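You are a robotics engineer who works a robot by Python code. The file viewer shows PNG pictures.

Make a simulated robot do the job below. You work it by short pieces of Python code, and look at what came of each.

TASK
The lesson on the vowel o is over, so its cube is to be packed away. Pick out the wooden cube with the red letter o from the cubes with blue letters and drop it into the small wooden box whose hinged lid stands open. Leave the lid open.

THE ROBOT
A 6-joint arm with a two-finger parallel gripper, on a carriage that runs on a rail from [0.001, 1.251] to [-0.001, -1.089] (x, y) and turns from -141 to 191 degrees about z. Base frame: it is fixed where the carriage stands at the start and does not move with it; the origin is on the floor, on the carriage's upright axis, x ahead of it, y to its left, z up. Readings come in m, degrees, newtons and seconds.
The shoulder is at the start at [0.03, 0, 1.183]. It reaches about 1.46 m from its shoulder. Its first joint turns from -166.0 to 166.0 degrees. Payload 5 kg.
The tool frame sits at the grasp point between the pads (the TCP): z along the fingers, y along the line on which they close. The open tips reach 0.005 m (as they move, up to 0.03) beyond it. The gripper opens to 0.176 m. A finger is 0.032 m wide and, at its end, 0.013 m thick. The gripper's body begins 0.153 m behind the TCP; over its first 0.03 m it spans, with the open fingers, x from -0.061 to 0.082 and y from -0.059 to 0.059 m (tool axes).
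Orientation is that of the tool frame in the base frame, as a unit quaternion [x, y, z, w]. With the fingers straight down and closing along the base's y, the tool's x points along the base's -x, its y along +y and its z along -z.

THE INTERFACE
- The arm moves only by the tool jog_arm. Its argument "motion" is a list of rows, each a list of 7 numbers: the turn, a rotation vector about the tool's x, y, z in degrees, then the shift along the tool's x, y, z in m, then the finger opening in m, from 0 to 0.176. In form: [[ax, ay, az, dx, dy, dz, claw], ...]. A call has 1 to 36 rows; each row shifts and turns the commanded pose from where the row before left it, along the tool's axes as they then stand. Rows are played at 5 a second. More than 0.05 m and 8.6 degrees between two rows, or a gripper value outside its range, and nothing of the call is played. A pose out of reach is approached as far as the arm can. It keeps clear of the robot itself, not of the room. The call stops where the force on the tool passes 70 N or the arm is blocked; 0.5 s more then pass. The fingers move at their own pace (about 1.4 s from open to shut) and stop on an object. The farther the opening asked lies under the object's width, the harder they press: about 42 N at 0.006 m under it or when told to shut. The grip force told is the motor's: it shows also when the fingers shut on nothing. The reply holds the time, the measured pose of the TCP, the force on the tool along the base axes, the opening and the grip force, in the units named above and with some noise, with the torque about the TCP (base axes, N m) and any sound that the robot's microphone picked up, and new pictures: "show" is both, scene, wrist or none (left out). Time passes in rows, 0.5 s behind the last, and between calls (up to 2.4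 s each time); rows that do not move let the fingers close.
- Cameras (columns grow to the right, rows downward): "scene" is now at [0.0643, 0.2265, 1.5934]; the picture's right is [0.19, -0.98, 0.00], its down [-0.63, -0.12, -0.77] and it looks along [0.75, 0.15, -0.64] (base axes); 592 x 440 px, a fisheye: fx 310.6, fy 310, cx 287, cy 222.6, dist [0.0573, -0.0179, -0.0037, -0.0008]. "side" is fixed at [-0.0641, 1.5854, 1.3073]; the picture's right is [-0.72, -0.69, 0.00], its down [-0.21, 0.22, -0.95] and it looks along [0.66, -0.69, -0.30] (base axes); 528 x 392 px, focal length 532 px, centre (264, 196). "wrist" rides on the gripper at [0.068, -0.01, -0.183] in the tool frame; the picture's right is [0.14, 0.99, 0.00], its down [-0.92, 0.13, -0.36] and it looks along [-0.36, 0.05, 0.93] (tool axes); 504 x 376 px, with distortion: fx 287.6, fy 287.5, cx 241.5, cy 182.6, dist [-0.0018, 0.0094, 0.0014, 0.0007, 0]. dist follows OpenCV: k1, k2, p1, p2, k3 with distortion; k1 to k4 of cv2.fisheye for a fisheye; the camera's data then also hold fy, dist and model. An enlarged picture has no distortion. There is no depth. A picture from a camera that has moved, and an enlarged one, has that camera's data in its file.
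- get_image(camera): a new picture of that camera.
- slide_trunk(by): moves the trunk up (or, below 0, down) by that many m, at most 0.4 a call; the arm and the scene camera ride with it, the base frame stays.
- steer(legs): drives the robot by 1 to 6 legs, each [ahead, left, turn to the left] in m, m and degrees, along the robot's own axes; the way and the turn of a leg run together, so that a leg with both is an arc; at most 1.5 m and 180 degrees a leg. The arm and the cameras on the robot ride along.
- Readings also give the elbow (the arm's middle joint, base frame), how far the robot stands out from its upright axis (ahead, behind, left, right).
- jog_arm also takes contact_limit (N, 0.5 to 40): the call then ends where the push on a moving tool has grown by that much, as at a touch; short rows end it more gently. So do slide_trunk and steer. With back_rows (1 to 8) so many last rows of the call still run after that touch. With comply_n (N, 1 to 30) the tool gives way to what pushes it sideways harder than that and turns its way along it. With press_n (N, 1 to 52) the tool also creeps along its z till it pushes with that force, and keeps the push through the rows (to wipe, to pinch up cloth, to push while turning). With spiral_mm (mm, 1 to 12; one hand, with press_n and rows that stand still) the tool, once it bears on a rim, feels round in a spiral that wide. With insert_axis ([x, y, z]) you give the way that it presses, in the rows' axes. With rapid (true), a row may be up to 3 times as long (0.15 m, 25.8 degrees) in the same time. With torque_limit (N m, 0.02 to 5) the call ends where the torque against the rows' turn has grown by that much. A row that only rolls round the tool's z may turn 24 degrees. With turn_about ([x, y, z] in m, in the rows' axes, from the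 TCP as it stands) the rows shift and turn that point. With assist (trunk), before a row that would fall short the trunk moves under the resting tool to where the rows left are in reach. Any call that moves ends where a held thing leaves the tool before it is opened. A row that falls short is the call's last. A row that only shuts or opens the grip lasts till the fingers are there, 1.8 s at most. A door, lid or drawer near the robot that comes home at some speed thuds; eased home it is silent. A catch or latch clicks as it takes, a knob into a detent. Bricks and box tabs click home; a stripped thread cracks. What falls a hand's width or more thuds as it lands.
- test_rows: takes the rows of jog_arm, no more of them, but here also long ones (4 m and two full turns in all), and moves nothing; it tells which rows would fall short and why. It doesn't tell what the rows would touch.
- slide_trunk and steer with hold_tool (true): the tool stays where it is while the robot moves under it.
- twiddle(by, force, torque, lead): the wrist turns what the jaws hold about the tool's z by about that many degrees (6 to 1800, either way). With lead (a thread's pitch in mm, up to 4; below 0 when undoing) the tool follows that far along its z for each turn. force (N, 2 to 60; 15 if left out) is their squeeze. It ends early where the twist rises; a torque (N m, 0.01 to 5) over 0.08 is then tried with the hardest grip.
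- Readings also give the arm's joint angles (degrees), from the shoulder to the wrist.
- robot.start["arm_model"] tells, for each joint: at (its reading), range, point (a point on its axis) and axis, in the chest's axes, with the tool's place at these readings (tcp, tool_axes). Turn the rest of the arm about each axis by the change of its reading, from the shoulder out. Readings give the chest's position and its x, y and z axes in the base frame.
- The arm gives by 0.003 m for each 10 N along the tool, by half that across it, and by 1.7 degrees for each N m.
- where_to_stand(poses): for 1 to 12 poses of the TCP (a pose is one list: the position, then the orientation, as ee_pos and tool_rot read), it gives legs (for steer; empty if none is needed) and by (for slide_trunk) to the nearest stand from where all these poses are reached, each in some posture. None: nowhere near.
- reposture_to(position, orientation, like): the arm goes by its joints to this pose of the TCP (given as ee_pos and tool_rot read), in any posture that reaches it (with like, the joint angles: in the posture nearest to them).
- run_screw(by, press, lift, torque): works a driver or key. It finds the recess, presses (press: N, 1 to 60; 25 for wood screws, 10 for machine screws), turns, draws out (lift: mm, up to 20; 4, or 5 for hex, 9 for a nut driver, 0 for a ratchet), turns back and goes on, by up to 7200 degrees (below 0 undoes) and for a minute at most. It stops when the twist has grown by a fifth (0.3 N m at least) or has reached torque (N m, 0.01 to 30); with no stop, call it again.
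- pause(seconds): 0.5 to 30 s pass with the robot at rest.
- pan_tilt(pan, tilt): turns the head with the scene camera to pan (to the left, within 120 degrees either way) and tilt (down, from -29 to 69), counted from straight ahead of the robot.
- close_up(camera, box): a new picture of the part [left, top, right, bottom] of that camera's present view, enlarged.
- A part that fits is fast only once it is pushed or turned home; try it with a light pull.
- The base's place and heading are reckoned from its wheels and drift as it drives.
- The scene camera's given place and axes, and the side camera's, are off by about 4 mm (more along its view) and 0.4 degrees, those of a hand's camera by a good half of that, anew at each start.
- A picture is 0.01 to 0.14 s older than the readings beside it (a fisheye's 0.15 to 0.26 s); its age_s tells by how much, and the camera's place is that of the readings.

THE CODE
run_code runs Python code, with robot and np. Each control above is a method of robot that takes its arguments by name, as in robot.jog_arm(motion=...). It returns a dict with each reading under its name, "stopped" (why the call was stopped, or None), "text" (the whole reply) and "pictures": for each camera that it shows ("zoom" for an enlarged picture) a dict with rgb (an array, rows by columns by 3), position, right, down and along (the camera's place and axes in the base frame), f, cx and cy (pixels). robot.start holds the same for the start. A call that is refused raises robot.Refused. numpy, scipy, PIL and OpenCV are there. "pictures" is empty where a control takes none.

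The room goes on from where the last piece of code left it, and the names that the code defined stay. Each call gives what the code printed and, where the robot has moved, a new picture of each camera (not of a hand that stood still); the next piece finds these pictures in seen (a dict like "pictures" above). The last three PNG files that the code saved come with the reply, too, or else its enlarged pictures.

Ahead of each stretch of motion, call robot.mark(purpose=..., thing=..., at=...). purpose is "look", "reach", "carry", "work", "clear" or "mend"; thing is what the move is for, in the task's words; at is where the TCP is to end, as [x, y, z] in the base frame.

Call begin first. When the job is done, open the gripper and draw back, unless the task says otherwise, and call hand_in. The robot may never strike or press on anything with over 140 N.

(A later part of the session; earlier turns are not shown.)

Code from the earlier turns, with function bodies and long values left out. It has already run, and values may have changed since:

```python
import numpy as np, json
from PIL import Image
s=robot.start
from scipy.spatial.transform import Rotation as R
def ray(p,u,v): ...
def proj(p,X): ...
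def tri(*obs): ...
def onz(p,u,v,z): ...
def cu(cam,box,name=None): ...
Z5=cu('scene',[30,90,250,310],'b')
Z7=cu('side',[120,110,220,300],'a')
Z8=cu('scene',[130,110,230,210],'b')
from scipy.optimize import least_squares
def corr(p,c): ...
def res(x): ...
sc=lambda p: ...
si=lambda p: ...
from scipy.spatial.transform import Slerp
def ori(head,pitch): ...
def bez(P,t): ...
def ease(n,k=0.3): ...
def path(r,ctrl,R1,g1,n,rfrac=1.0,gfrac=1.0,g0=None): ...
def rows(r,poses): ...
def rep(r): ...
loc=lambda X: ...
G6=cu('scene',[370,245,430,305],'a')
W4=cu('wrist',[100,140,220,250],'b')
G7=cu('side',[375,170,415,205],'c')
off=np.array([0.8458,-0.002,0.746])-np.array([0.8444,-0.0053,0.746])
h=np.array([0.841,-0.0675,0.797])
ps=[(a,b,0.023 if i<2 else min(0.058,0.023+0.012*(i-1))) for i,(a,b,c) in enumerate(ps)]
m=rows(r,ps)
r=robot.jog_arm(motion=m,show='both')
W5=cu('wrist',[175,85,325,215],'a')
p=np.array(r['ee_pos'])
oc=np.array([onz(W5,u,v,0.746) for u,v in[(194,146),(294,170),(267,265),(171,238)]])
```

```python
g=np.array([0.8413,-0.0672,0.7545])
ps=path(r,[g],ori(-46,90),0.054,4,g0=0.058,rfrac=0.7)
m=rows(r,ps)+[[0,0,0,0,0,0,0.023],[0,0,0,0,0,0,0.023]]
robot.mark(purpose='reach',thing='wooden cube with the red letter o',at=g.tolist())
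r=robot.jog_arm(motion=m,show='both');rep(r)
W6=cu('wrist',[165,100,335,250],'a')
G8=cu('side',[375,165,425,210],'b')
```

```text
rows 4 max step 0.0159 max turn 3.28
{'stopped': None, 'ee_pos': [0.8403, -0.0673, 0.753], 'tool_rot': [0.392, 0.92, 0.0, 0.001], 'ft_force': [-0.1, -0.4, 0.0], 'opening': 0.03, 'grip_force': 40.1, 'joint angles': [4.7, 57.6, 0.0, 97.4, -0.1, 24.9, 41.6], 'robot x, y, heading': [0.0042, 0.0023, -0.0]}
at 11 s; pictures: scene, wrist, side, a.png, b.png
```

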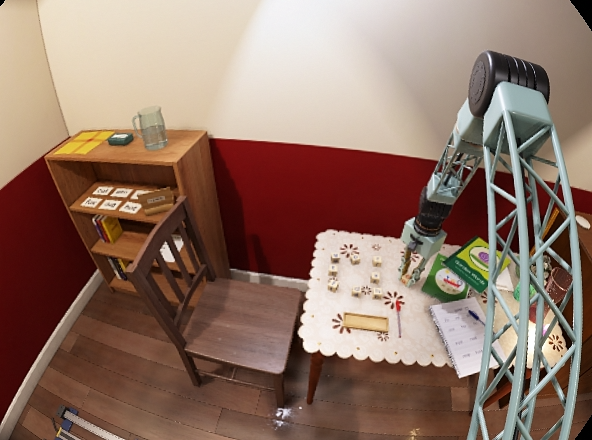

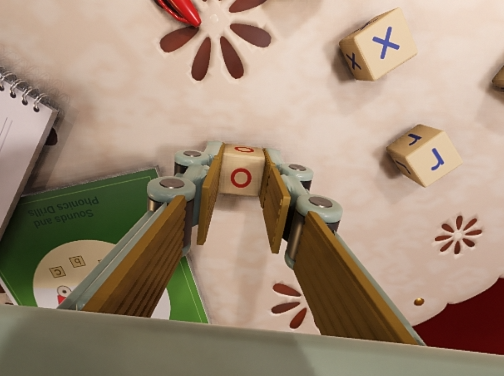

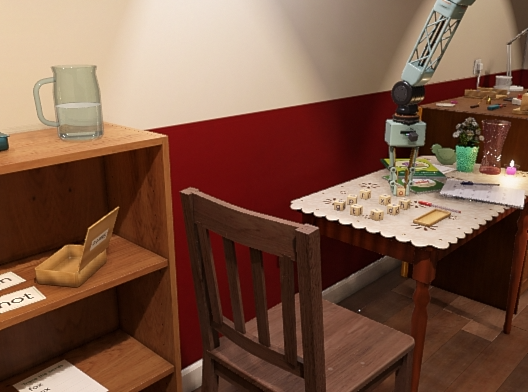

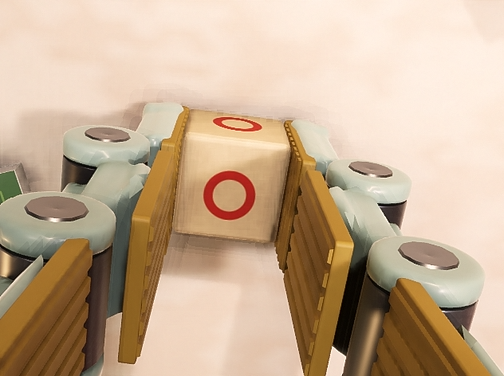

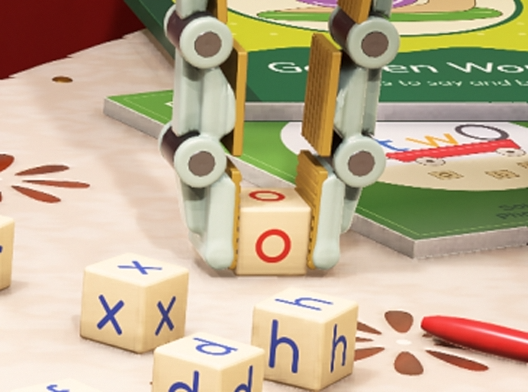

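```python
def boxpts(x,y,z,n=0.008):
    ax=[np.linspace(a,b,max(2,int((b-a)/n)+1)) for a,b in(x,y,z)]
    G=np.stack(np.meshgrid(*ax,indexing='ij'),-1)
    mk=np.ones(G.shape[:3],bool);mk[1:-1,1:-1,1:-1]=False
    return G[mk]
def hand(g):
    h=g/2;P={}
    f=[boxpts((-.016,.016),(h,h+.014),(-.005,.031)),boxpts((-.019,.019),(h,h+.035),(-.08,-.002)),boxpts((-.016,.016),(h,.062),(-.155,-.08))]
    f=np.vstack(f);P['fing']=np.vstack([f,f*[1,-1,1]])
    P['cube']=boxpts((-.015,.015),(-.015,.015),(.007,.037))
    P['body']=np.vstack([boxpts((-.061,.05),(-.059,.059),(-.24,-.153),.012),boxpts((.05,.095),(-.03,.01),(-.22,-.17),.012)])
    a=np.linspace(0,2*np.pi,24,endpoint=False)
    P['flange']=np.vstack([np.stack([.055*np.cos(a),.055*np.sin(a),z+0*a],1) for z in np.arange(-.3,-.235,.01)])
    sp=np.random.default_rng(0).normal(size=(600,3));sp/=np.linalg.norm(sp,axis=1)[:,None]
    P['wrist']=sp*0.075+[0,0,-.333]
    return P
def dbox(X,lo,hi):
    d=np.maximum(np.array(lo)-X,X-np.array(hi));return np.linalg.norm(np.maximum(d,0),axis=1)+np.minimum(d.max(1),0)
def dquad(X,o,a,b,t=0.003):
    a=np.array(a,float);b=np.array(b,float);ea=a/np.linalg.norm(a);b=b-ea*(b@ea);eb=b/np.linalg.norm(b);n=np.cross(ea,eb)
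    Y=(X-o)@np.stack([ea,eb,n],1);return dbox(Y,[0,0,-t],[np.linalg.norm(a),np.linalg.norm(b),t])
BX=dict(HL=np.array([0.995,1.086,0.766]),HR=np.array([1.078,0.966,0.766]),FL=np.array([1.088,1.146,0.766]),FR=np.array([1.170,1.024,0.766]),TL=np.array([0.960,1.066,0.880]),top=np.array([0.973,0.833,1.049]))
def clear(pos,Qo,g=0.05,B=None):
    B=B or BX;out={}
    X=np.vstack([Qo.apply(v)+pos for v in hand(g).values()]);T=B['top']
    out['top']=dbox(X,[T[0],T[1],T[2]-.02],[1.3,1.7,T[2]]).min()
    out['side']=dbox(X,[T[0],T[1],0],[1.3,T[1]+.02,T[2]]).min()
    out['lid']=dquad(X,B['HL'],B['HR']-B['HL'],B['TL']-B['HL']).min()
    out['wall']=min(dquad(X,B[a],B[b]-B[a],[0,0,-.035]).min() for a,b in[('HL','HR'),('HL','FL'),('FL','FR'),('HR','FR')])
    out['floor']=dbox(X,[T[0],T[1],.7],[1.3,1.7,.736]).min()
    out['chair']=dbox(X,[.53,.78,0],[.95,.86,.925]).min()
    return {k:round(float(v),3) for k,v in out.items()}
cen=np.mean([BX[k] for k in('HL','HR','FL','FR')],0);print(cen)
el=(BX['HR']-BX['HL']);el/=np.linalg.norm(el);en=np.array([-el[1],el[0],0])
for hd in(-35,-45,-55):
  for pt in(30,35,40,45):
    Qo=ori(hd,pt);c=cen-0.012*el+0.003*en;c[2]=0.768
    pos=c-Qo.apply([0,0,.022]);print(hd,pt,pos.round(3),clear(pos,Qo))
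```

```text
[1.08275 1.0555  0.766  ]
-35 30 [1.063 1.078 0.779] {'top': 0.08, 'side': 0.171, 'lid': -0.003, 'wall': -0.002, 'floor': 0.012, 'chair': 0.185}
-35 35 [1.064 1.077 0.781] {'top': 0.061, 'side': 0.17, 'lid': -0.003, 'wall': 0.0, 'floor': 0.011, 'chair': 0.185}
-35 40 [1.065 1.077 0.782] {'top': 0.046, 'side': 0.168, 'lid': -0.003, 'wall': 0.003, 'floor': 0.011, 'chair': 0.184}
-35 45 [1.066 1.076 0.784] {'top': 0.026, 'side': 0.167, 'lid': -0.002, 'wall': 0.006, 'floor': 0.011, 'chair': 0.184}
-45 30 [1.065 1.081 0.779] {'top': 0.065, 'side': 0.175, 'lid': -0.003, 'wall': -0.002, 'floor': 0.012, 'chair': 0.189}
-45 35 [1.066 1.08  0.781] {'top': 0.041, 'side': 0.175, 'lid': -0.003, 'wall': 0.0, 'floor': 0.011, 'chair': 0.189}
-45 40 [1.066 1.079 0.782] {'top': 0.018, 'side': 0.174, 'lid': -0.003, 'wall': 0.003, 'floor': 0.011, 'chair': 0.188}
-45 45 [1.067 1.078 0.784] {'top': -0.0, 'side': 0.174, 'lid': -0.003, 'wall': 0.006, 'floor': 0.011, 'chair': 0.187}
-55 30 [1.067 1.083 0.779] {'top': 0.035, 'side': 0.179, 'lid': -0.003, 'wall': -0.002, 'floor': 0.012, 'chair': 0.196}
-55 35 [1.068 1.082 0.781] {'top': 0.01, 'side': 0.178, 'lid': -0.003, 'wall': 0.0, 'floor': 0.011, 'chair': 0.195}
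-55 40 [1.069 1.081 0.782] {'top': -0.008, 'side': 0.178, 'lid': -0.002, 'wall': 0.003, 'floor': 0.011, 'chair': 0.193}
-55 45 [1.069 1.08  0.784] {'top': -0.01, 'side': 0.177, 'lid': -0.003, 'wall': 0.006, 'floor': 0.011, 'chair': 0.192}
at 11 s; pictures: none, as the robot has not moved
```

```python
def hand(g):
    h=g/2;P={}
    a=np.linspace(0,2*np.pi,16,endpoint=False)
    kn=np.vstack([np.stack([x+0*a,h+.0205+.0125*np.cos(a),z+.0125*np.sin(a)],1) for z in(-.015,-.065) for x in np.linspace(-.018,.018,5)])
    f=[boxpts((-.016,.016),(h,h+.014),(-.005,.031)),boxpts((-.016,.016),(h,h+.026),(-.08,.005)),kn,boxpts((-.016,.016),(h,.058),(-.155,-.08))]
    f=np.vstack(f);P['fing']=np.vstack([f,f*[1,-1,1]])
    P['cube']=boxpts((-.015,.015),(-.015,.015),(.007,.037))
    P['body']=np.vstack([boxpts((-.061,.05),(-.059,.059),(-.24,-.153),.012),boxpts((.05,.095),(-.03,.01),(-.22,-.17),.012)])
    a=np.linspace(0,2*np.pi,24,endpoint=False)
    P['flange']=np.vstack([np.stack([.055*np.cos(a),.055*np.sin(a),z+0*a],1) for z in np.arange(-.3,-.235,.01)])
    sp=np.random.default_rng(0).normal(size=(600,3));sp/=np.linalg.norm(sp,axis=1)[:,None]
    P['wrist']=sp*0.075+[0,0,-.333]
    return P
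for hd in(-35,-40,-45,-50):
  for pt in(33,37,41):
    for dn in(0.012,0.018):
      Qo=ori(hd,pt);c=cen-0.008*el+dn*en;c[2]=0.776
      pos=c-Qo.apply([0,0,.022]);print(hd,pt,dn,pos.round(3),clear(pos,Qo,0.042))
Qo=ori(-42,37);c=cen-0.008*el+0.015*en;c[2]=0.776;pos=c-Qo.apply([0,0,.022])
print(robot.where_to_stand(poses=[[*pos,*Qo.as_quat()],[0.88,1.2,0.92,*Qo.as_quat()]])['text'])
```

```text
-35 33 0.012 [1.073 1.079 0.788] {'top': 0.059, 'side': 0.178, 'lid': -0.001, 'wall': 0.006, 'floor': 0.019, 'chair': 0.198}
-35 33 0.018 [1.078 1.083 0.788] {'top': 0.059, 'side': 0.181, 'lid': 0.001, 'wall': 0.0, 'floor': 0.019, 'chair': 0.204}
-35 37 0.012 [1.074 1.079 0.789] {'top': 0.047, 'side': 0.178, 'lid': -0.002, 'wall': 0.006, 'floor': 0.019, 'chair': 0.198}
-35 37 0.018 [1.079 1.082 0.789] {'top': 0.045, 'side': 0.181, 'lid': 0.004, 'wall': 0.0, 'floor': 0.019, 'chair': 0.203}
-35 41 0.012 [1.074 1.078 0.79 ] {'top': 0.031, 'side': 0.177, 'lid': 0.002, 'wall': 0.006, 'floor': 0.019, 'chair': 0.198}
-35 41 0.018 [1.079 1.082 0.79 ] {'top': 0.027, 'side': 0.181, 'lid': 0.007, 'wall': 0.001, 'floor': 0.019, 'chair': 0.203}
-40 33 0.012 [1.074 1.081 0.788] {'top': 0.053, 'side': 0.179, 'lid': 0.004, 'wall': 0.005, 'floor': 0.019, 'chair': 0.201}
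-40 33 0.018 [1.079 1.084 0.788] {'top': 0.048, 'side': 0.182, 'lid': 0.01, 'wall': -0.001, 'floor': 0.019, 'chair': 0.206}
-40 37 0.012 [1.075 1.08  0.789] {'top': 0.035, 'side': 0.178, 'lid': 0.007, 'wall': 0.006, 'floor': 0.019, 'chair': 0.2}
-40 37 0.018 [1.08  1.084 0.789] {'top': 0.03, 'side': 0.182, 'lid': 0.011, 'wall': -0.0, 'floor': 0.019, 'chair': 0.206}
-40 41 0.012 [1.075 1.08  0.79 ] {'top': 0.018, 'side': 0.178, 'lid': 0.007, 'wall': 0.006, 'floor': 0.019, 'chair': 0.2}
-40 41 0.018 [1.08  1.083 0.79 ] {'top': 0.013, 'side': 0.181, 'lid': 0.013, 'wall': -0.0, 'floor': 0.019, 'chair': 0.205}
-45 33 0.012 [1.075 1.082 0.788] {'top': 0.038, 'side': 0.18, 'lid': 0.008, 'wall': 0.005, 'floor': 0.019, 'chair': 0.204}
-45 33 0.018 [1.08  1.085 0.788] {'top': 0.034, 'side': 0.183, 'lid': 0.014, 'wall': -0.001, 'floor': 0.019, 'chair': 0.209}
-45 37 0.012 [1.076 1.081 0.789] {'top': 0.019, 'side': 0.179, 'lid': 0.009, 'wall': 0.005, 'floor': 0.019, 'chair': 0.203}
-45 37 0.018 [1.081 1.085 0.789] {'top': 0.015, 'side': 0.183, 'lid': 0.015, 'wall': -0.001, 'floor': 0.019, 'chair': 0.208}
-45 41 0.012 [1.076 1.081 0.79 ] {'top': 0.004, 'side': 0.179, 'lid': 0.01, 'wall': 0.005, 'floor': 0.019, 'chair': 0.202}
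-45 41 0.018 [1.081 1.084 0.79 ] {'top': -0.001, 'side': 0.182, 'lid': 0.016, 'wall': -0.001, 'floor': 0.019, 'chair': 0.208}
-50 33 0.012 [1.076 1.083 0.788] {'top': 0.023, 'side': 0.181, 'lid': 0.011, 'wall': 0.005, 'floor': 0.019, 'chair': 0.207}
-50 33 0.018 [1.081 1.086 0.788] {'top': 0.019, 'side': 0.184, 'lid': 0.016, 'wall': -0.001, 'floor': 0.019, 'chair': 0.212}
-50 37 0.012 [1.077 1.082 0.789] {'top': 0.003, 'side': 0.181, 'lid': 0.012, 'wall': 0.005, 'floor': 0.019, 'chair': 0.206}
-50 37 0.018 [1.082 1.086 0.789] {'top': 0.001, 'side': 0.184, 'lid': 0.017, 'wall': -0.001, 'floor': 0.019, 'chair': 0.211}
-50 41 0.012 [1.077 1.082 0.79 ] {'top': -0.01, 'side': 0.18, 'lid': 0.013, 'wall': 0.005, 'floor': 0.019, 'chair': 0.205}
-50 41 0.018 [1.082 1.085 0.79 ] {'top': -0.01, 'side': 0.184, 'lid': 0.018, 'wall': -0.001, 'floor': 0.019, 'chair': 0.21}
legs: [[0.0005, 0.9745, 0.0]]
by: -0.1
at 11 s; pictures: scene, wrist, side
```

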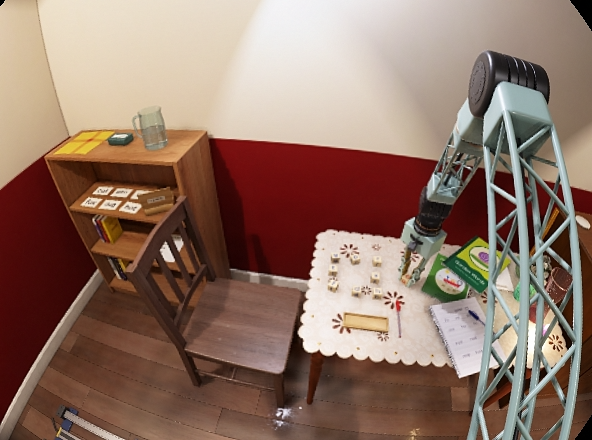

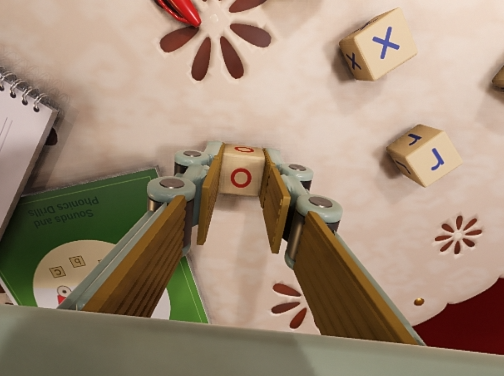

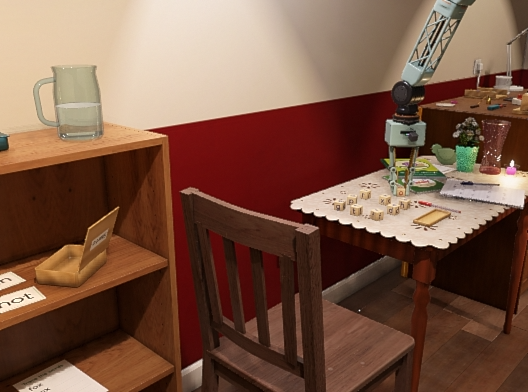

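```python
AM=s['arm_model'];JI=[0,1,3,4,5,6]
def fk(q,chest):
    Rm=R.identity();t=np.zeros(3);js=[]
    for i,qi in zip(JI,q):
        pt=Rm.apply(AM['point'][i])+t;ax=Rm.apply(AM['axis'][i]);js.append(pt+chest)
        dR=R.from_rotvec(ax*np.radians(qi-AM['at'][i]));Rm=dR*Rm;t=dR.apply(t-pt)+pt
    return Rm.apply(AM['tcp'])+t+chest,Rm*R.from_matrix(np.array(AM['tool_axes']).T),js
def ik(pos,Qo,q0,chest):
    f=lambda q:(lambda a:np.r_[a[0]-pos,0.3*(a[1].inv()*Qo).as_rotvec()])(fk(q,chest))
    so=least_squares(f,q0);return so.x,np.abs(so.fun).max()
QR=ori(-48,32)
carry=np.array([0.85,0.19,1.02])
lift=path(r,[[0.8403,-0.0673,0.93],[0.845,0.03,1.01],carry],QR,0.023,16,g0=0.023)
# start tilting only once clear of the table
sl=Slerp([0,1],R.concatenate([R.from_quat(r['tool_rot']),QR]));E=ease(16)
lift=[(a,sl(np.clip((e-0.08)/0.92,0,1)),c) for (a,b,c),e in zip(lift,E)]
q=np.array(r['joint angles'])[JI];ch=np.array(r['chest position'])
for a,b,c in lift:
    q,e=ik(a,b,q,ch);print(a.round(3),q.round(0),round(e,4))
for a in([0.9,1.2,0.92],[0.98,1.18,0.85],[1.073,1.08,0.788]):
    q,e=ik(np.array(a),QR,q,ch+[0,1.0,0]);js=fk(q,ch+[0,1.0,0])[2];print(a,q.round(0),round(e,4),js[2].round(2),js[4].round(2))
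m=rows(r,lift);print(robot.test_rows(motion=m)['text'])
mm=rows(r,lift+[(np.array([0.95,0.19,0.87]),QR,0.023),(np.array([1.073,0.08,0.788]),QR,0.023)]);print(robot.test_rows(motion=mm)['text'])
```

```text
[ 0.84  -0.067  0.757] [ 5. 57. 97. -0. 25. 41.] 0.0
[ 0.84  -0.067  0.769] [ 5. 56. 98. -0. 26. 41.] 0.0
[ 0.84  -0.066  0.788] [ 5. 55. 98. -0. 27. 42.] 0.0
[ 0.841 -0.063  0.815] [  3.  52. 101.  -7.  24.  50.] 0.0
[ 0.841 -0.055  0.849] [  1.  49. 104. -19.  21.  63.] 0.0
[ 0.841 -0.043  0.885] [ -2.  46. 107. -35.  20.  80.] 0.0
[ 0.842 -0.025  0.917] [ -5.  43. 109. -50.  22.  98.] 0.0
[ 0.843 -0.001  0.946] [ -9.  41. 111. -62.  25. 113.] 0.0
[0.844 0.027 0.971] [-13.  40. 112. -71.  29. 124.] 0.0
[0.846 0.06  0.989] [-17.  40. 112. -77.  35. 133.] 0.0
[0.847 0.094 1.003] [-22.  41. 112. -80.  41. 139.] 0.0
[0.848 0.128 1.012] [-26.  42. 111. -82.  47. 144.] 0.0
[0.849 0.155 1.017] [-29.  44. 110. -82.  51. 146.] 0.0
[0.85  0.174 1.019] [-31.  45. 109. -83.  55. 148.] 0.0
[0.85  0.186 1.02 ] [-32.  46. 108. -83.  57. 149.] 0.0
[0.85 0.19 1.02] [-32.  46. 108. -83.  57. 149.] 0.0
[0.9, 1.2, 0.92] [-31.  56. 100. -85.  57. 152.] 0.0 [0.51 1.29 1.51] [0.71 1.41 1.1 ]
[0.98, 1.18, 0.85] [-27.  64.  89. -87.  55. 148.] 0.0 [0.57 1.28 1.43] [0.79 1.39 1.03]
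[1.073, 1.08, 0.788] [-19.  71.  79. -92.  51. 144.] 0.0 [0.63 1.2  1.35] [0.88 1.29 0.96]
rows 16 max step 0.0374 max turn 5.62
every row is in reach
rows 18 max step 0.1843 max turn 5.62
every row is in reach
at 11 s; pictures: scene, wrist, side
```

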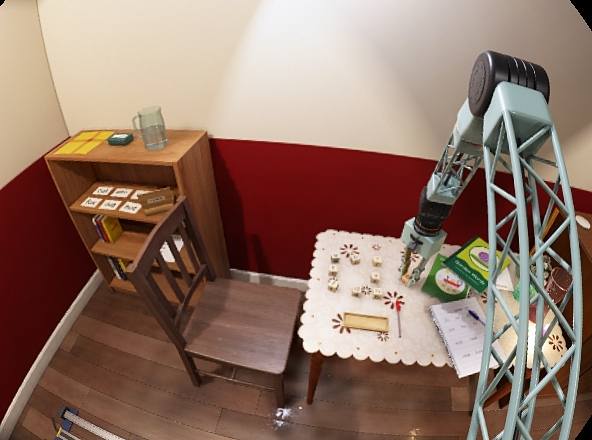

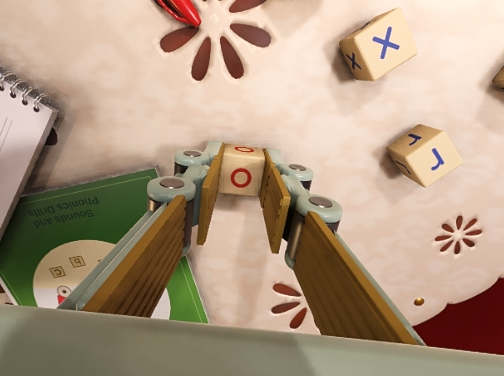

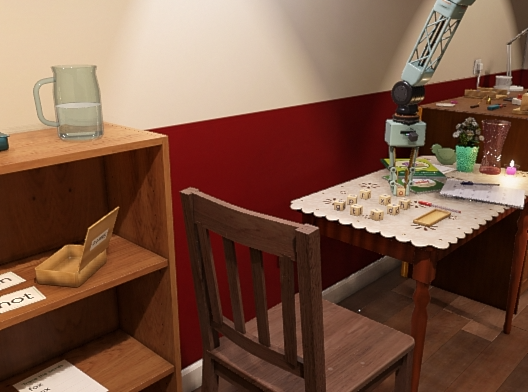

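```python
robot.mark(purpose='carry',thing='wooden cube with the red letter o',at=carry.tolist())
r=robot.jog_arm(motion=m,show='none');rep(r)
if r['stopped'] is None and r['opening']>0.027 and r['ee_pos'][2]>1.0:
    robot.mark(purpose='carry',thing='wooden cube with the red letter o',at=(carry+[0,1.0,0]).tolist())
    r=robot.steer(legs=[[0,1.0,0]]);print(r['text'])
```

```text
{'stopped': None, 'ee_pos': [0.8526, 0.1913, 1.0199], 'tool_rot': [0.357, 0.797, -0.202, 0.442], 'ft_force': [0.9, -0.4, -0.4], 'opening': 0.03, 'grip_force': 40.3, 'joint angles': [-32.4, 46.6, 0.0, 107.2, -82.3, 57.9, 148.6], 'robot x, y, heading': [0.0042, 0.0023, -0.0]}
time_s: 19.9
ee_pos: [0.8484, 1.2146, 1.0196]
tool_rot: [0.347, 0.803, -0.195, 0.444]
ft_force: [0.4, -0.2, -0.7]
wrist_torque: [0.0, 0.0, 0.02]
opening: 0.03
grip_force: 40.1
joint angles: [-32.4, 46.6, 0.0, 107.2, -82.3, 57.8, 148.6]
elbow: [0.4498, 1.285, 1.594]
trunk travel left (down, up): [-0.15, 0.2]
robot x, y, heading: [-0.0044, 1.0027, 1.4]
stands out: [0.894, 0.247, 0.483, 2.323]
chest position: [0.0003, 1.0013, 1.1824]
chest axes: [[0.9996, 0.0265, -0.0001], [-0.0265, 0.9996, 0.0], [0.0001, 0.0, 1.0]]
head pan, tilt: [11.1, 40.0]
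at 20 s; pictures: scene, wrist, side
```

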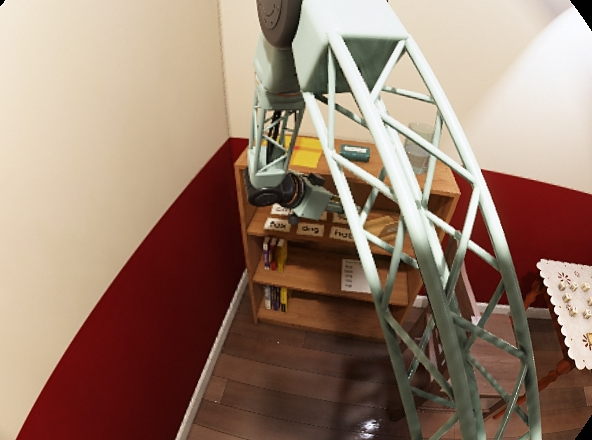

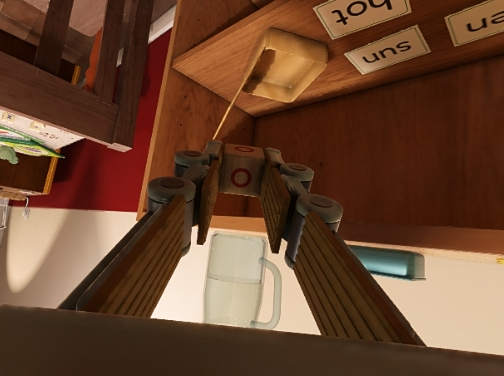

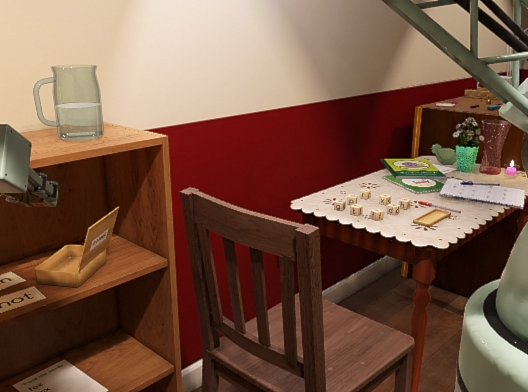

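```python
def bright(p,name,gam=0.65):
    Image.fromarray((255*(p['rgb']/255.)**gam).astype(np.uint8)).save(name+'.png')
W7=cu('wrist',[195,15,365,145]);bright(W7,'a')
G9=cu('scene',[340,195,420,260],'b')
G10=cu('side',[20,190,140,300],'c')
W7f=seen['wrist']
for k in BX: print(k,proj(W7,BX[k]).round(0),proj(sc(G9),BX[k]).round(0),proj(si(G10),BX[k]).round(0))
```

```text
HL [[210.  80.]] [[241. 384.]] [[256. 298.]]
HR [[147. 212.]] [[449. 320.]] [[356. 207.]]
FL [[398. 135.]] [[141. 267.]] [[ 99. 284.]]
FR [[290. 249.]] [[343. 213.]] [[217. 195.]]
TL [[108. 262.]] [[320. 276.]] [[295. 137.]]
top [[-164.  591.]] [[919.  49.]] [[ 576. -194.]]
at 20 s; pictures: a.png, b.png, c.png
```

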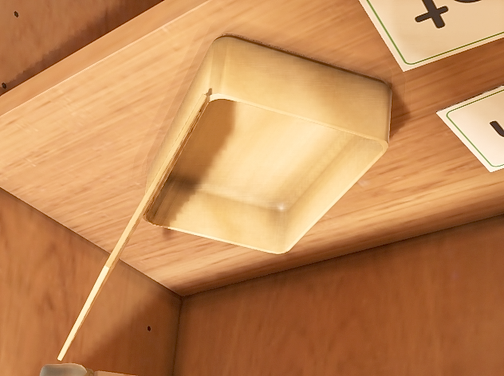

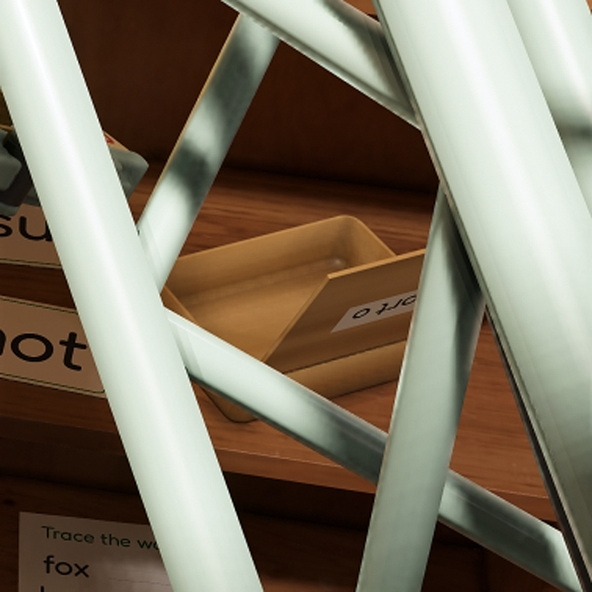

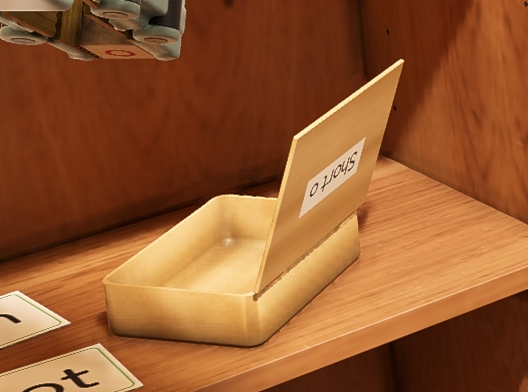

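```python
obs=dict(HL=(207,95),FL=(392,145),FR=(287,255),HR=(143,219))
B2=dict(BX)
for k,v in obs.items():
    B2[k]=onz(W7,*v,0.766);print(k,B2[k],(B2[k]-BX[k]).round(4))
print('TL',tri((W7,106,267),(sc(G9),329,276)),tri((W7,106,267),(si(G10),295,137)),onz(W7,106,267,0.88))
print('TR',onz(W7,61,360,0.879))
print('FR',tri((W7,287,255),(sc(G9),349,212)),tri((W7,287,255),(si(G10),218,192)))
print('top edge',[onz(W7f,u,v,1.029) for u,v in[(345,241),(500,253)]])
print('cube in side',proj(si(G10),np.array(r['ee_pos'])+R.from_quat(r['tool_rot']).apply([0.015,0,0.022])))
B2['TL']=onz(W7,106,267,0.88)
cen=np.mean([B2[k] for k in obs],0);el=B2['HR']-B2['HL']+B2['FR']-B2['FL'];el/=np.linalg.norm(el);en=np.array([-el[1],el[0],0])
print(cen,np.degrees(np.arctan2(el[1],el[0])),np.linalg.norm(B2['FL']-B2['HL']),np.linalg.norm(B2['HR']-B2['HL']))
for hd,pt in((-47,32),(-50,32),(-50,30),(-53,30)):
  for dn in(0.006,0.009):
    for z in (0.778,0.784):
      Qo=ori(hd,pt);c=cen-0.008*el+dn*en;c[2]=z
      pos=c-Qo.apply([0,0,.022]);print(hd,pt,dn,z,pos.round(3),clear(pos,Qo,0.042,B2))
```

```text
HL [1.0036 1.0776 0.766 ] [ 0.0086 -0.0084  0.    ]
FL [1.0949 1.1393 0.766 ] [ 0.0069 -0.0067  0.    ]
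FR [1.177  1.0166 0.766 ] [ 0.007  -0.0074  0.    ]
HR [1.0835 0.9573 0.766 ] [ 0.0055 -0.0087  0.    ]
TL (array([0.9631, 1.0612, 0.8792]), [0.0008, 0.0008]) (array([0.9601, 1.0654, 0.8809]), [0.0013, 0.0013]) [0.9633 1.0615 0.88  ]
TR [1.0496 0.932  0.879 ]
FR (array([1.1694, 1.0212, 0.7692]), [0.0013, 0.0013]) (array([1.1715, 1.0212, 0.7683]), [0.0013, 0.0013])
top edge [array([1.5816, 0.9732, 1.029 ]), array([1.3778, 1.3287, 1.029 ])]
cube in side [[121.47196556  50.44867971]]
[1.08975 1.0477  0.766  ] -56.309932474020215 0.11019337548146893 0.14441641180973838
-47 32 0.006 0.778 [1.078 1.071 0.79 ] {'top': 0.034, 'side': 0.169, 'lid': 0.004, 'wall': 0.008, 'floor': 0.021, 'chair': 0.196}
-47 32 0.006 0.784 [1.078 1.071 0.796] {'top': 0.03, 'side': 0.169, 'lid': 0.006, 'wall': 0.012, 'floor': 0.027, 'chair': 0.196}
-47 32 0.009 0.778 [1.08  1.073 0.79 ] {'top': 0.032, 'side': 0.171, 'lid': 0.007, 'wall': 0.007, 'floor': 0.021, 'chair': 0.199}
-47 32 0.009 0.784 [1.08  1.073 0.796] {'top': 0.028, 'side': 0.171, 'lid': 0.009, 'wall': 0.009, 'floor': 0.027, 'chair': 0.199}
-50 32 0.006 0.778 [1.078 1.072 0.79 ] {'top': 0.024, 'side': 0.17, 'lid': 0.005, 'wall': 0.008, 'floor': 0.021, 'chair': 0.198}
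-50 32 0.006 0.784 [1.078 1.072 0.796] {'top': 0.021, 'side': 0.17, 'lid': 0.008, 'wall': 0.012, 'floor': 0.027, 'chair': 0.198}
-50 32 0.009 0.778 [1.081 1.074 0.79 ] {'top': 0.022, 'side': 0.172, 'lid': 0.008, 'wall': 0.007, 'floor': 0.021, 'chair': 0.201}
-50 32 0.009 0.784 [1.081 1.074 0.796] {'top': 0.019, 'side': 0.172, 'lid': 0.01, 'wall': 0.009, 'floor': 0.027, 'chair': 0.201}
-50 30 0.006 0.778 [1.078 1.072 0.789] {'top': 0.034, 'side': 0.17, 'lid': 0.005, 'wall': 0.007, 'floor': 0.022, 'chair': 0.198}
-50 30 0.006 0.784 [1.078 1.072 0.795] {'top': 0.031, 'side': 0.17, 'lid': 0.007, 'wall': 0.011, 'floor': 0.028, 'chair': 0.198}
-50 30 0.009 0.778 [1.081 1.074 0.789] {'top': 0.032, 'side': 0.172, 'lid': 0.008, 'wall': 0.007, 'floor': 0.022, 'chair': 0.201}
-50 30 0.009 0.784 [1.081 1.074 0.795] {'top': 0.029, 'side': 0.172, 'lid': 0.01, 'wall': 0.008, 'floor': 0.028, 'chair': 0.201}
-53 30 0.006 0.778 [1.079 1.073 0.789] {'top': 0.025, 'side': 0.171, 'lid': 0.007, 'wall': 0.007, 'floor': 0.022, 'chair': 0.201}
-53 30 0.006 0.784 [1.079 1.073 0.795] {'top': 0.022, 'side': 0.171, 'lid': 0.009, 'wall': 0.011, 'floor': 0.028, 'chair': 0.201}
-53 30 0.009 0.778 [1.081 1.075 0.789] {'top': 0.023, 'side': 0.173, 'lid': 0.01, 'wall': 0.007, 'floor': 0.022, 'chair': 0.203}
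-53 30 0.009 0.784 [1.081 1.075 0.795] {'top': 0.019, 'side': 0.173, 'lid': 0.012, 'wall': 0.008, 'floor': 0.028, 'chair': 0.203}
at 20 s; pictures: none, as the robot has not moved
```

```python
QR=ori(-49.5,31);zt_=QR.apply([0,0,1])
c=cen-0.008*el+0.008*en+[-0.003,0.003,0];c[2]=0.781
fin=c-0.022*zt_;pre=fin-0.065*zt_+[0,0,0.01];print(fin,pre)
ps=path(r,[[0.87,1.225,0.94],pre-0.10*zt_,pre],QR,0.023,14,g0=0.023)
worst=1
for a,b,_ in ps:
    c1=clear(a,b,0.03,B2);c2=clear(a,b,0.03,BX);print(a.round(3),c1,c2['lid']);worst=min(worst,*c1.values(),*c2.values())
m=rows(r,ps);t=robot.test_rows(motion=m);print(t['text'],worst)
if worst>0.018 and 'every row' in t['text']:
    robot.mark(purpose='carry',thing='wooden cube with the red letter o',at=pre.tolist())
    r=robot.jog_arm(motion=m,show='both');rep(r)
    W8=cu('wrist',[140,30,380,210]);bright(W8,'a')
    G11=cu('side',[0,160,160,300],'b')
    G12=cu('scene',[320,180,420,260],'c')
```

```text
[1.07672172 1.0761335  0.79233084] [1.04053715 1.11850018 0.83580831]
[0.849 1.215 1.016] {'top': 0.08, 'side': 0.339, 'lid': 0.204, 'wall': 0.282, 'floor': 0.266, 'chair': 0.322} 0.194
[0.853 1.216 1.006] {'top': 0.079, 'side': 0.339, 'lid': 0.197, 'wall': 0.273, 'floor': 0.255, 'chair': 0.32} 0.188
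[0.861 1.216 0.99 ] {'top': 0.078, 'side': 0.336, 'lid': 0.184, 'wall': 0.258, 'floor': 0.238, 'chair': 0.317} 0.175
[0.875 1.214 0.97 ] {'top': 0.073, 'side': 0.33, 'lid': 0.165, 'wall': 0.235, 'floor': 0.214, 'chair': 0.312} 0.156
[0.895 1.209 0.948] {'top': 0.073, 'side': 0.32, 'lid': 0.142, 'wall': 0.208, 'floor': 0.187, 'chair': 0.304} 0.133
[0.917 1.201 0.929] {'top': 0.069, 'side': 0.308, 'lid': 0.12, 'wall': 0.18, 'floor': 0.163, 'chair': 0.296} 0.11
[0.939 1.191 0.912] {'top': 0.055, 'side': 0.295, 'lid': 0.099, 'wall': 0.153, 'floor': 0.144, 'chair': 0.286} 0.089
[0.961 1.18  0.895] {'top': 0.033, 'side': 0.282, 'lid': 0.08, 'wall': 0.126, 'floor': 0.127, 'chair': 0.275} 0.071
[0.983 1.167 0.88 ] {'top': 0.021, 'side': 0.269, 'lid': 0.064, 'wall': 0.099, 'floor': 0.112, 'chair': 0.264} 0.057
[1.005 1.152 0.865] {'top': 0.017, 'side': 0.254, 'lid': 0.052, 'wall': 0.074, 'floor': 0.097, 'chair': 0.253} 0.046
[1.021 1.138 0.852] {'top': 0.015, 'side': 0.24, 'lid': 0.042, 'wall': 0.055, 'floor': 0.084, 'chair': 0.244} 0.039
[1.032 1.128 0.843] {'top': 0.014, 'side': 0.229, 'lid': 0.037, 'wall': 0.045, 'floor': 0.075, 'chair': 0.237} 0.032
[1.039 1.121 0.838] {'top': 0.016, 'side': 0.223, 'lid': 0.032, 'wall': 0.04, 'floor': 0.07, 'chair': 0.233} 0.029
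[1.041 1.119 0.836] {'top': 0.017, 'side': 0.22, 'lid': 0.03, 'wall': 0.038, 'floor': 0.068, 'chair': 0.232} 0.028
rows 14 max step 0.0299 max turn 0.29
every row is in reach 0.014
at 20 s; pictures: scene, wrist, side
```

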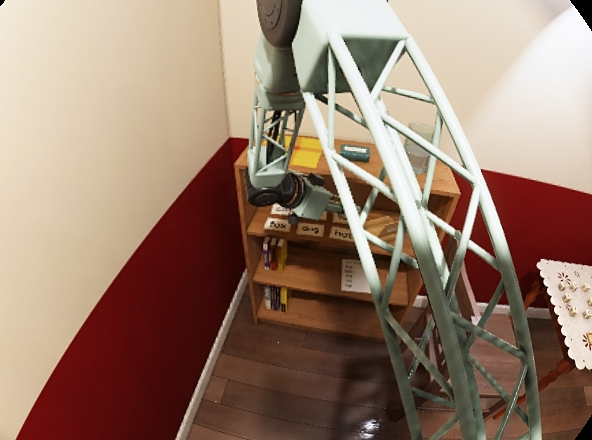

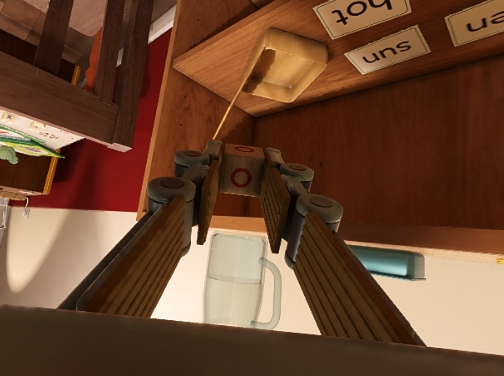

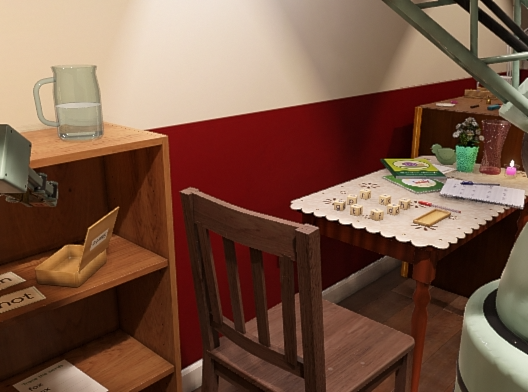

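```python
print('top front edge',onz(sc(Z5),91,204,1.049),onz(sc(Z5),442,239,1.049),onz(si(Z7),0,100,1.049))
def onx(p,u,v,x):
    o,d=ray(p,u,v);return (o+d*(x-o[0])/d[0]).round(4)
print('underside',onx(si(Z7),0,117,0.973),onx(si(Z7),247,70,0.973),onx(sc(Z8),283,347,0.973))
QR=ori(-49,29);zt_=QR.apply([0,0,1])
fin=c-0.022*zt_;pre=fin-0.065*zt_+[0,0,0.002];print(fin,pre,clear(fin,QR,0.042,B2))
ps=path(r,[[0.85,1.22,0.90],pre-0.10*zt_-[0,0,0.025],pre],QR,0.023,14,g0=0.023,rfrac=0.6)
worst=1
for a,b,_ in ps:
    c1=clear(a,b,0.03,B2);c2=clear(a,b,0.03,BX);print(a.round(3),c1,c2['lid']);worst=min(worst,*c1.values(),*c2.values())
m=rows(r,ps);t=robot.test_rows(motion=m);print(t['text'],worst)
if worst>0.02 and 'every row' in t['text']:
    robot.mark(purpose='carry',thing='wooden cube with the red letter o',at=pre.tolist())
    r=robot.jog_arm(motion=m,show='both');rep(r)
    W8=cu('wrist',[140,30,380,210]);bright(W8,'a')
    G11=cu('side',[0,160,160,300],'b')
    G12=cu('scene',[320,180,420,260],'c')
```

```text
top front edge [0.9728 1.6311 1.049 ] [0.9749 0.8345 1.049 ] [0.9696 1.1434 1.049 ]
underside [0.973  1.1441 1.0315] [0.973  0.8515 1.0315] [0.973  0.8516 1.0326]
[1.07634515 1.07631585 0.79166581] [1.03904801 1.1192213  0.82517844] {'top': 0.041, 'side': 0.174, 'lid': 0.006, 'wall': 0.009, 'floor': 0.025, 'chair': 0.201}
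[0.848 1.215 1.016] {'top': 0.081, 'side': 0.339, 'lid': 0.204, 'wall': 0.282, 'floor': 0.266, 'chair': 0.322} 0.194
[0.849 1.215 1.004] {'top': 0.083, 'side': 0.339, 'lid': 0.198, 'wall': 0.273, 'floor': 0.255, 'chair': 0.319} 0.188
[0.853 1.215 0.986] {'top': 0.088, 'side': 0.338, 'lid': 0.186, 'wall': 0.258, 'floor': 0.236, 'chair': 0.315} 0.177
[0.861 1.214 0.961] {'top': 0.091, 'side': 0.334, 'lid': 0.168, 'wall': 0.235, 'floor': 0.21, 'chair': 0.31} 0.158
[0.877 1.21  0.933] {'top': 0.096, 'side': 0.325, 'lid': 0.146, 'wall': 0.206, 'floor': 0.179, 'chair': 0.304} 0.136
[0.897 1.203 0.909] {'top': 0.099, 'side': 0.314, 'lid': 0.125, 'wall': 0.177, 'floor': 0.15, 'chair': 0.298} 0.114
[0.92  1.195 0.889] {'top': 0.078, 'side': 0.301, 'lid': 0.106, 'wall': 0.147, 'floor': 0.124, 'chair': 0.29} 0.095
[0.945 1.184 0.871] {'top': 0.06, 'side': 0.287, 'lid': 0.086, 'wall': 0.118, 'floor': 0.104, 'chair': 0.279} 0.075
[0.97  1.172 0.857] {'top': 0.052, 'side': 0.273, 'lid': 0.065, 'wall': 0.09, 'floor': 0.089, 'chair': 0.267} 0.055
[0.995 1.157 0.844] {'top': 0.045, 'side': 0.258, 'lid': 0.048, 'wall': 0.062, 'floor': 0.077, 'chair': 0.255} 0.042
[1.015 1.142 0.835] {'top': 0.039, 'side': 0.243, 'lid': 0.038, 'wall': 0.042, 'floor': 0.068, 'chair': 0.246} 0.033
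[1.029 1.13  0.829] {'top': 0.035, 'side': 0.231, 'lid': 0.032, 'wall': 0.032, 'floor': 0.062, 'chair': 0.238} 0.028
[1.037 1.122 0.826] {'top': 0.035, 'side': 0.224, 'lid': 0.028, 'wall': 0.029, 'floor': 0.059, 'chair': 0.234} 0.025
[1.039 1.119 0.825] {'top': 0.035, 'side': 0.221, 'lid': 0.026, 'wall': 0.029, 'floor': 0.058, 'chair': 0.232} 0.024
rows 14 max step 0.0319 max turn 0.62
every row is in reach 0.024
{'stopped': None, 'ee_pos': [1.0396, 1.1192, 0.8241], 'tool_rot': [0.356, 0.784, -0.21, 0.463], 'ft_force': [-0.1, -0.5, 0.5], 'opening': 0.03, 'grip_force': 41.0, 'joint angles': [-20.9, 68.5, 0.0, 83.5, -91.6, 56.0, 147.6], 'robot x, y, heading': [-0.0044, 1.003, 1.4]}
at 23 s; pictures: scene, wrist, side, a.png, b.png, c.png
```

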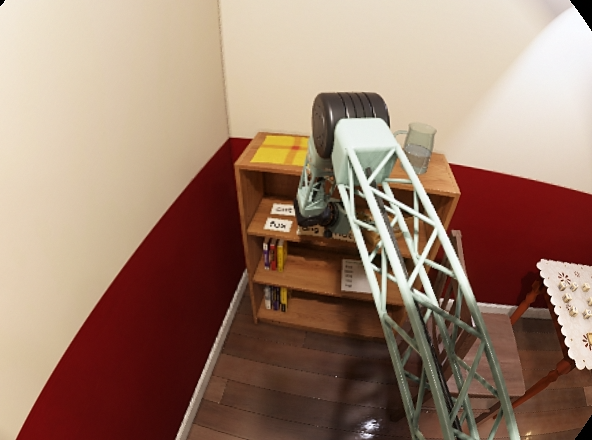

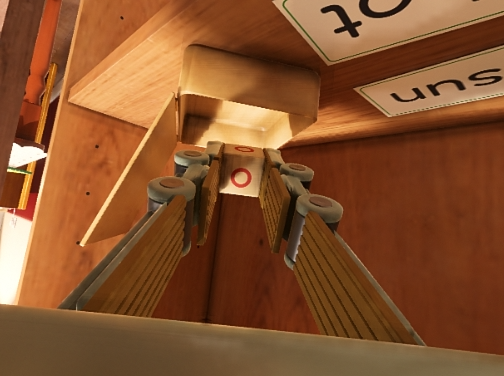

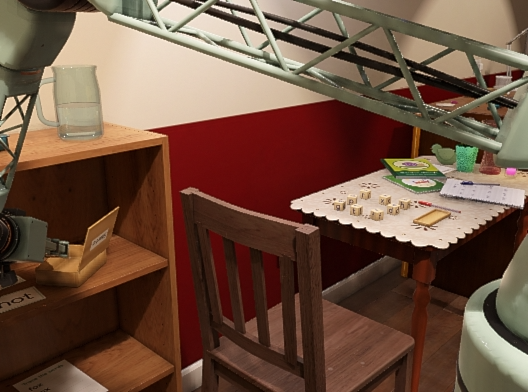

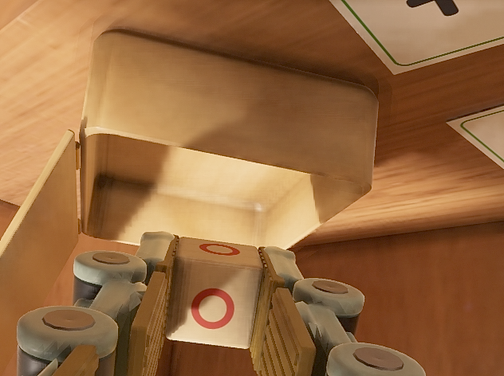

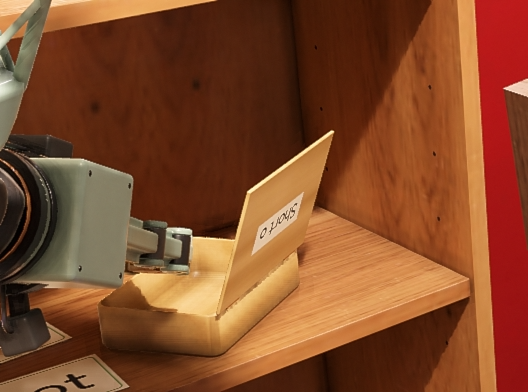

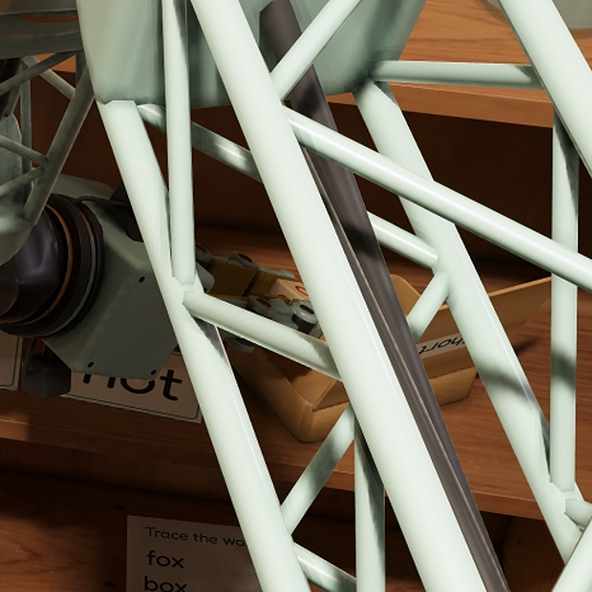

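```python
W8f=seen['wrist']
o2=dict(HL=(83,129),FL=(376,186),FR=(290,251),HR=(83,234))
B3=dict(B2)
for k in o2:
    t=tri((W7,*obs[k]),(W8,*o2[k]));B3[k]=t[0];print(k,t)
t=tri((W7,106,267),(W8f,82,245));print('TL',t);B3['TL']=t[0]
print('hinge L',tri((W7,210,90),(W8,70,130)))
zr=np.mean([B3[k][2] for k in o2]);print(zr)
cen=np.mean([B3[k] for k in obs],0);el=B3['HR']-B3['HL']+B3['FR']-B3['FL'];el[2]=0;el/=np.linalg.norm(el);en=np.array([-el[1],el[0],0]);print(cen,el)
for hd in(-49,-52):
 for dn in(0.004,0.007,0.010):
  for z in(0.780,0.785):
    Qo=ori(hd,30);c=cen-0.004*el+dn*en;c[2]=z
    pos=c-Qo.apply([0,0,.022]);print(hd,dn,z,pos.round(4),clear(pos,Qo,0.040,B3))
```

```text
HL (array([1.0044, 1.0766, 0.7648]), [0.0003, 0.0003])
FL (array([1.0982, 1.1378, 0.7636]), [0.0003, 0.0003])
FR (array([1.2247, 0.989 , 0.7397]), [0.0054, 0.0054])
HR (array([1.0803, 0.9601, 0.7679]), [0.0005, 0.0005])
TL (array([0.9636, 1.0611, 0.8797]), [0.0001, 0.0001])
hinge L (array([0.9937, 1.0879, 0.7728]), [0.0005, 0.0005])
0.759
[1.1019   1.040875 0.759   ] [ 0.60654872 -0.79504632  0.        ]
-49 0.004 0.78 [1.0902 1.0609 0.791 ] {'top': 0.027, 'side': 0.159, 'lid': 0.01, 'wall': 0.016, 'floor': 0.024, 'chair': 0.195}
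-49 0.004 0.785 [1.0902 1.0609 0.796 ] {'top': 0.023, 'side': 0.159, 'lid': 0.012, 'wall': 0.02, 'floor': 0.029, 'chair': 0.195}
-49 0.007 0.78 [1.0925 1.0627 0.791 ] {'top': 0.025, 'side': 0.161, 'lid': 0.013, 'wall': 0.017, 'floor': 0.024, 'chair': 0.198}
-49 0.007 0.785 [1.0925 1.0627 0.796 ] {'top': 0.022, 'side': 0.161, 'lid': 0.015, 'wall': 0.02, 'floor': 0.029, 'chair': 0.198}
-49 0.01 0.78 [1.0949 1.0645 0.791 ] {'top': 0.024, 'side': 0.163, 'lid': 0.016, 'wall': 0.014, 'floor': 0.024, 'chair': 0.2}
-49 0.01 0.785 [1.0949 1.0645 0.796 ] {'top': 0.02, 'side': 0.163, 'lid': 0.018, 'wall': 0.017, 'floor': 0.029, 'chair': 0.2}
-52 0.004 0.78 [1.0909 1.0615 0.791 ] {'top': 0.018, 'side': 0.16, 'lid': 0.012, 'wall': 0.017, 'floor': 0.024, 'chair': 0.197}
-52 0.004 0.785 [1.0909 1.0615 0.796 ] {'top': 0.014, 'side': 0.16, 'lid': 0.014, 'wall': 0.02, 'floor': 0.029, 'chair': 0.197}
-52 0.007 0.78 [1.0933 1.0633 0.791 ] {'top': 0.017, 'side': 0.162, 'lid': 0.015, 'wall': 0.017, 'floor': 0.024, 'chair': 0.199}
-52 0.007 0.785 [1.0933 1.0633 0.796 ] {'top': 0.013, 'side': 0.162, 'lid': 0.016, 'wall': 0.02, 'floor': 0.029, 'chair': 0.199}
-52 0.01 0.78 [1.0957 1.0651 0.791 ] {'top': 0.015, 'side': 0.164, 'lid': 0.018, 'wall': 0.015, 'floor': 0.024, 'chair': 0.202}
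-52 0.01 0.785 [1.0957 1.0651 0.796 ] {'top': 0.011, 'side': 0.164, 'lid': 0.019, 'wall': 0.018, 'floor': 0.029, 'chair': 0.202}
at 23 s; pictures: none, as the robot has not moved
```

```python
B3['HL']=np.array([1.004,1.077,0.7655]);B3['FL']=np.array([1.097,1.1385,0.7655]);B3['HR']=np.array([1.0835,0.9575,0.7655]);B3['FR']=B3['FL']+B3['HR']-B3['HL']
cen=np.mean([B3[k] for k in obs],0);el=B3['HR']-B3['HL'];el/=np.linalg.norm(el);en=np.array([-el[1],el[0],0]);print(cen)
QF=ori(-51,30);c=cen-0.008*el+0.0075*en;c[2]=0.782
fin=c-QF.apply([0,0,.022]);print(fin,clear(fin,QF,0.040,B3))
ps=path(r,[fin],QF,0.023,7,g0=0.023)
worst=min(min(clear(a,b,0.03,B3).values()) for a,b,_ in ps);print(worst)
if worst>0.008:
    robot.mark(purpose='carry',thing='wooden cube with the red letter o',at=fin.tolist())
    r=robot.jog_arm(motion=rows(r,ps),contact_limit=4,show='both');rep(r)
    W9=cu('wrist',[120,50,380,245]);bright(W9,'a')
    G11=cu('side',[0,190,140,300],'b')
```

```text
[1.09025 1.048   0.7655 ]
[1.08007306 1.07362153 0.793     ] {'top': 0.027, 'side': 0.172, 'lid': 0.01, 'wall': 0.011, 'floor': 0.026, 'chair': 0.202}
0.013
rows 7 max step 0.014 max turn 0.5
{'stopped': None, 'ee_pos': [1.079, 1.0736, 0.7935], 'tool_rot': [0.373, 0.782, -0.214, 0.451], 'ft_force': [-0.1, -0.3, 0.5], 'opening': 0.03, 'grip_force': 40.2, 'joint angles': [-17.2, 72.1, 0.0, 76.5, -89.7, 54.3, 143.2], 'robot x, y, heading': [-0.0044, 1.0029, 1.4]}
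at 27 s; pictures: scene, wrist, side, a.png, b.png
```

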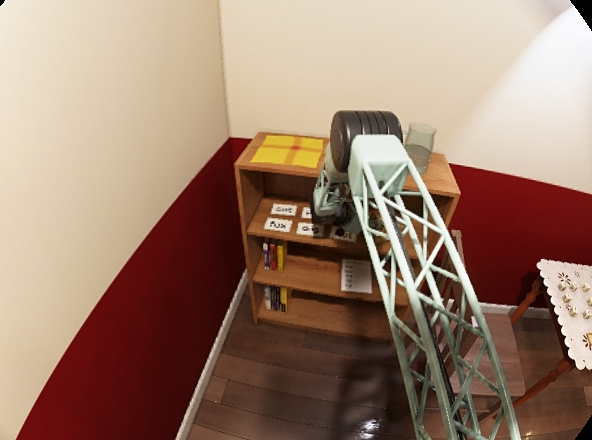

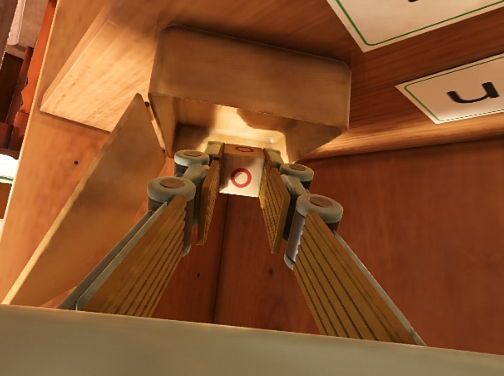

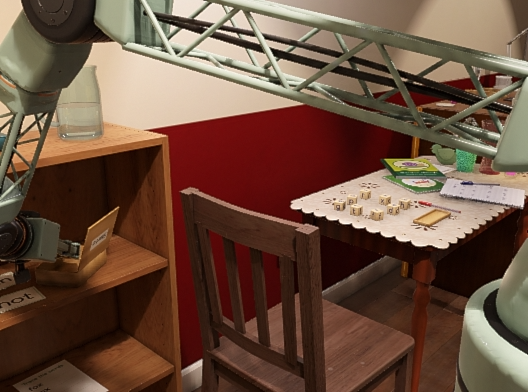

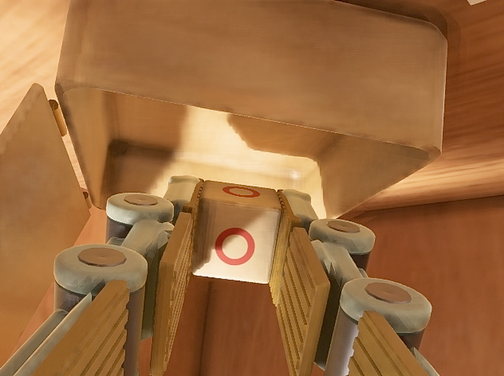

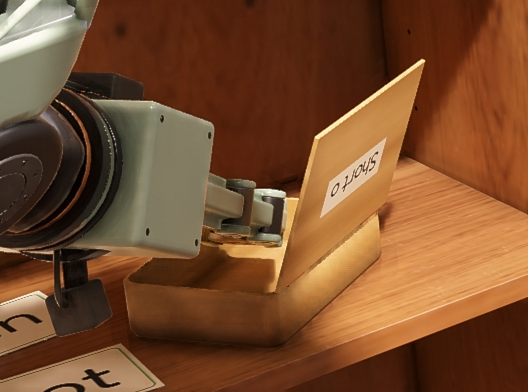

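```python
robot.mark(purpose='clear',thing='wooden cube with the red letter o',at=list(r['ee_pos']))
r=robot.jog_arm(motion=[[0,0,0,0,0,0,0.041]],show='both');print(r['text'])
W10=cu('wrist',[120,50,380,245]);bright(W10,'a')
```

```text
time_s: 27.2
ee_pos: [1.0788, 1.0734, 0.7938]
tool_rot: [0.376, 0.781, -0.216, 0.449]
ft_force: [-0.7, -0.6, 1.0]
mean force: [0.08, -0.26, -0.28]
wrist_torque: [0.0, 0.01, 0.03]
opening: 0.0407
grip_force: 0.1
joint angles: [-17.3, 72.2, 0.0, 76.3, -89.3, 54.4, 142.9]
elbow: [0.6273, 1.2074, 1.3398]
joints allow a turn about the tool's z of: [30.0, -310.0]
trunk travel left (down, up): [-0.15, 0.2]
robot x, y, heading: [-0.0044, 1.0029, 1.4]
stands out: [1.126, 0.247, 0.483, 2.324]
chest position: [0.0003, 1.0016, 1.1824]
chest axes: [[0.9996, 0.0265, -0.0001], [-0.0265, 0.9996, 0.0], [0.0001, 0.0, 1.0]]
head pan, tilt: [11.1, 40.0]
at 28 s; pictures: scene, wrist, side, a.png
```

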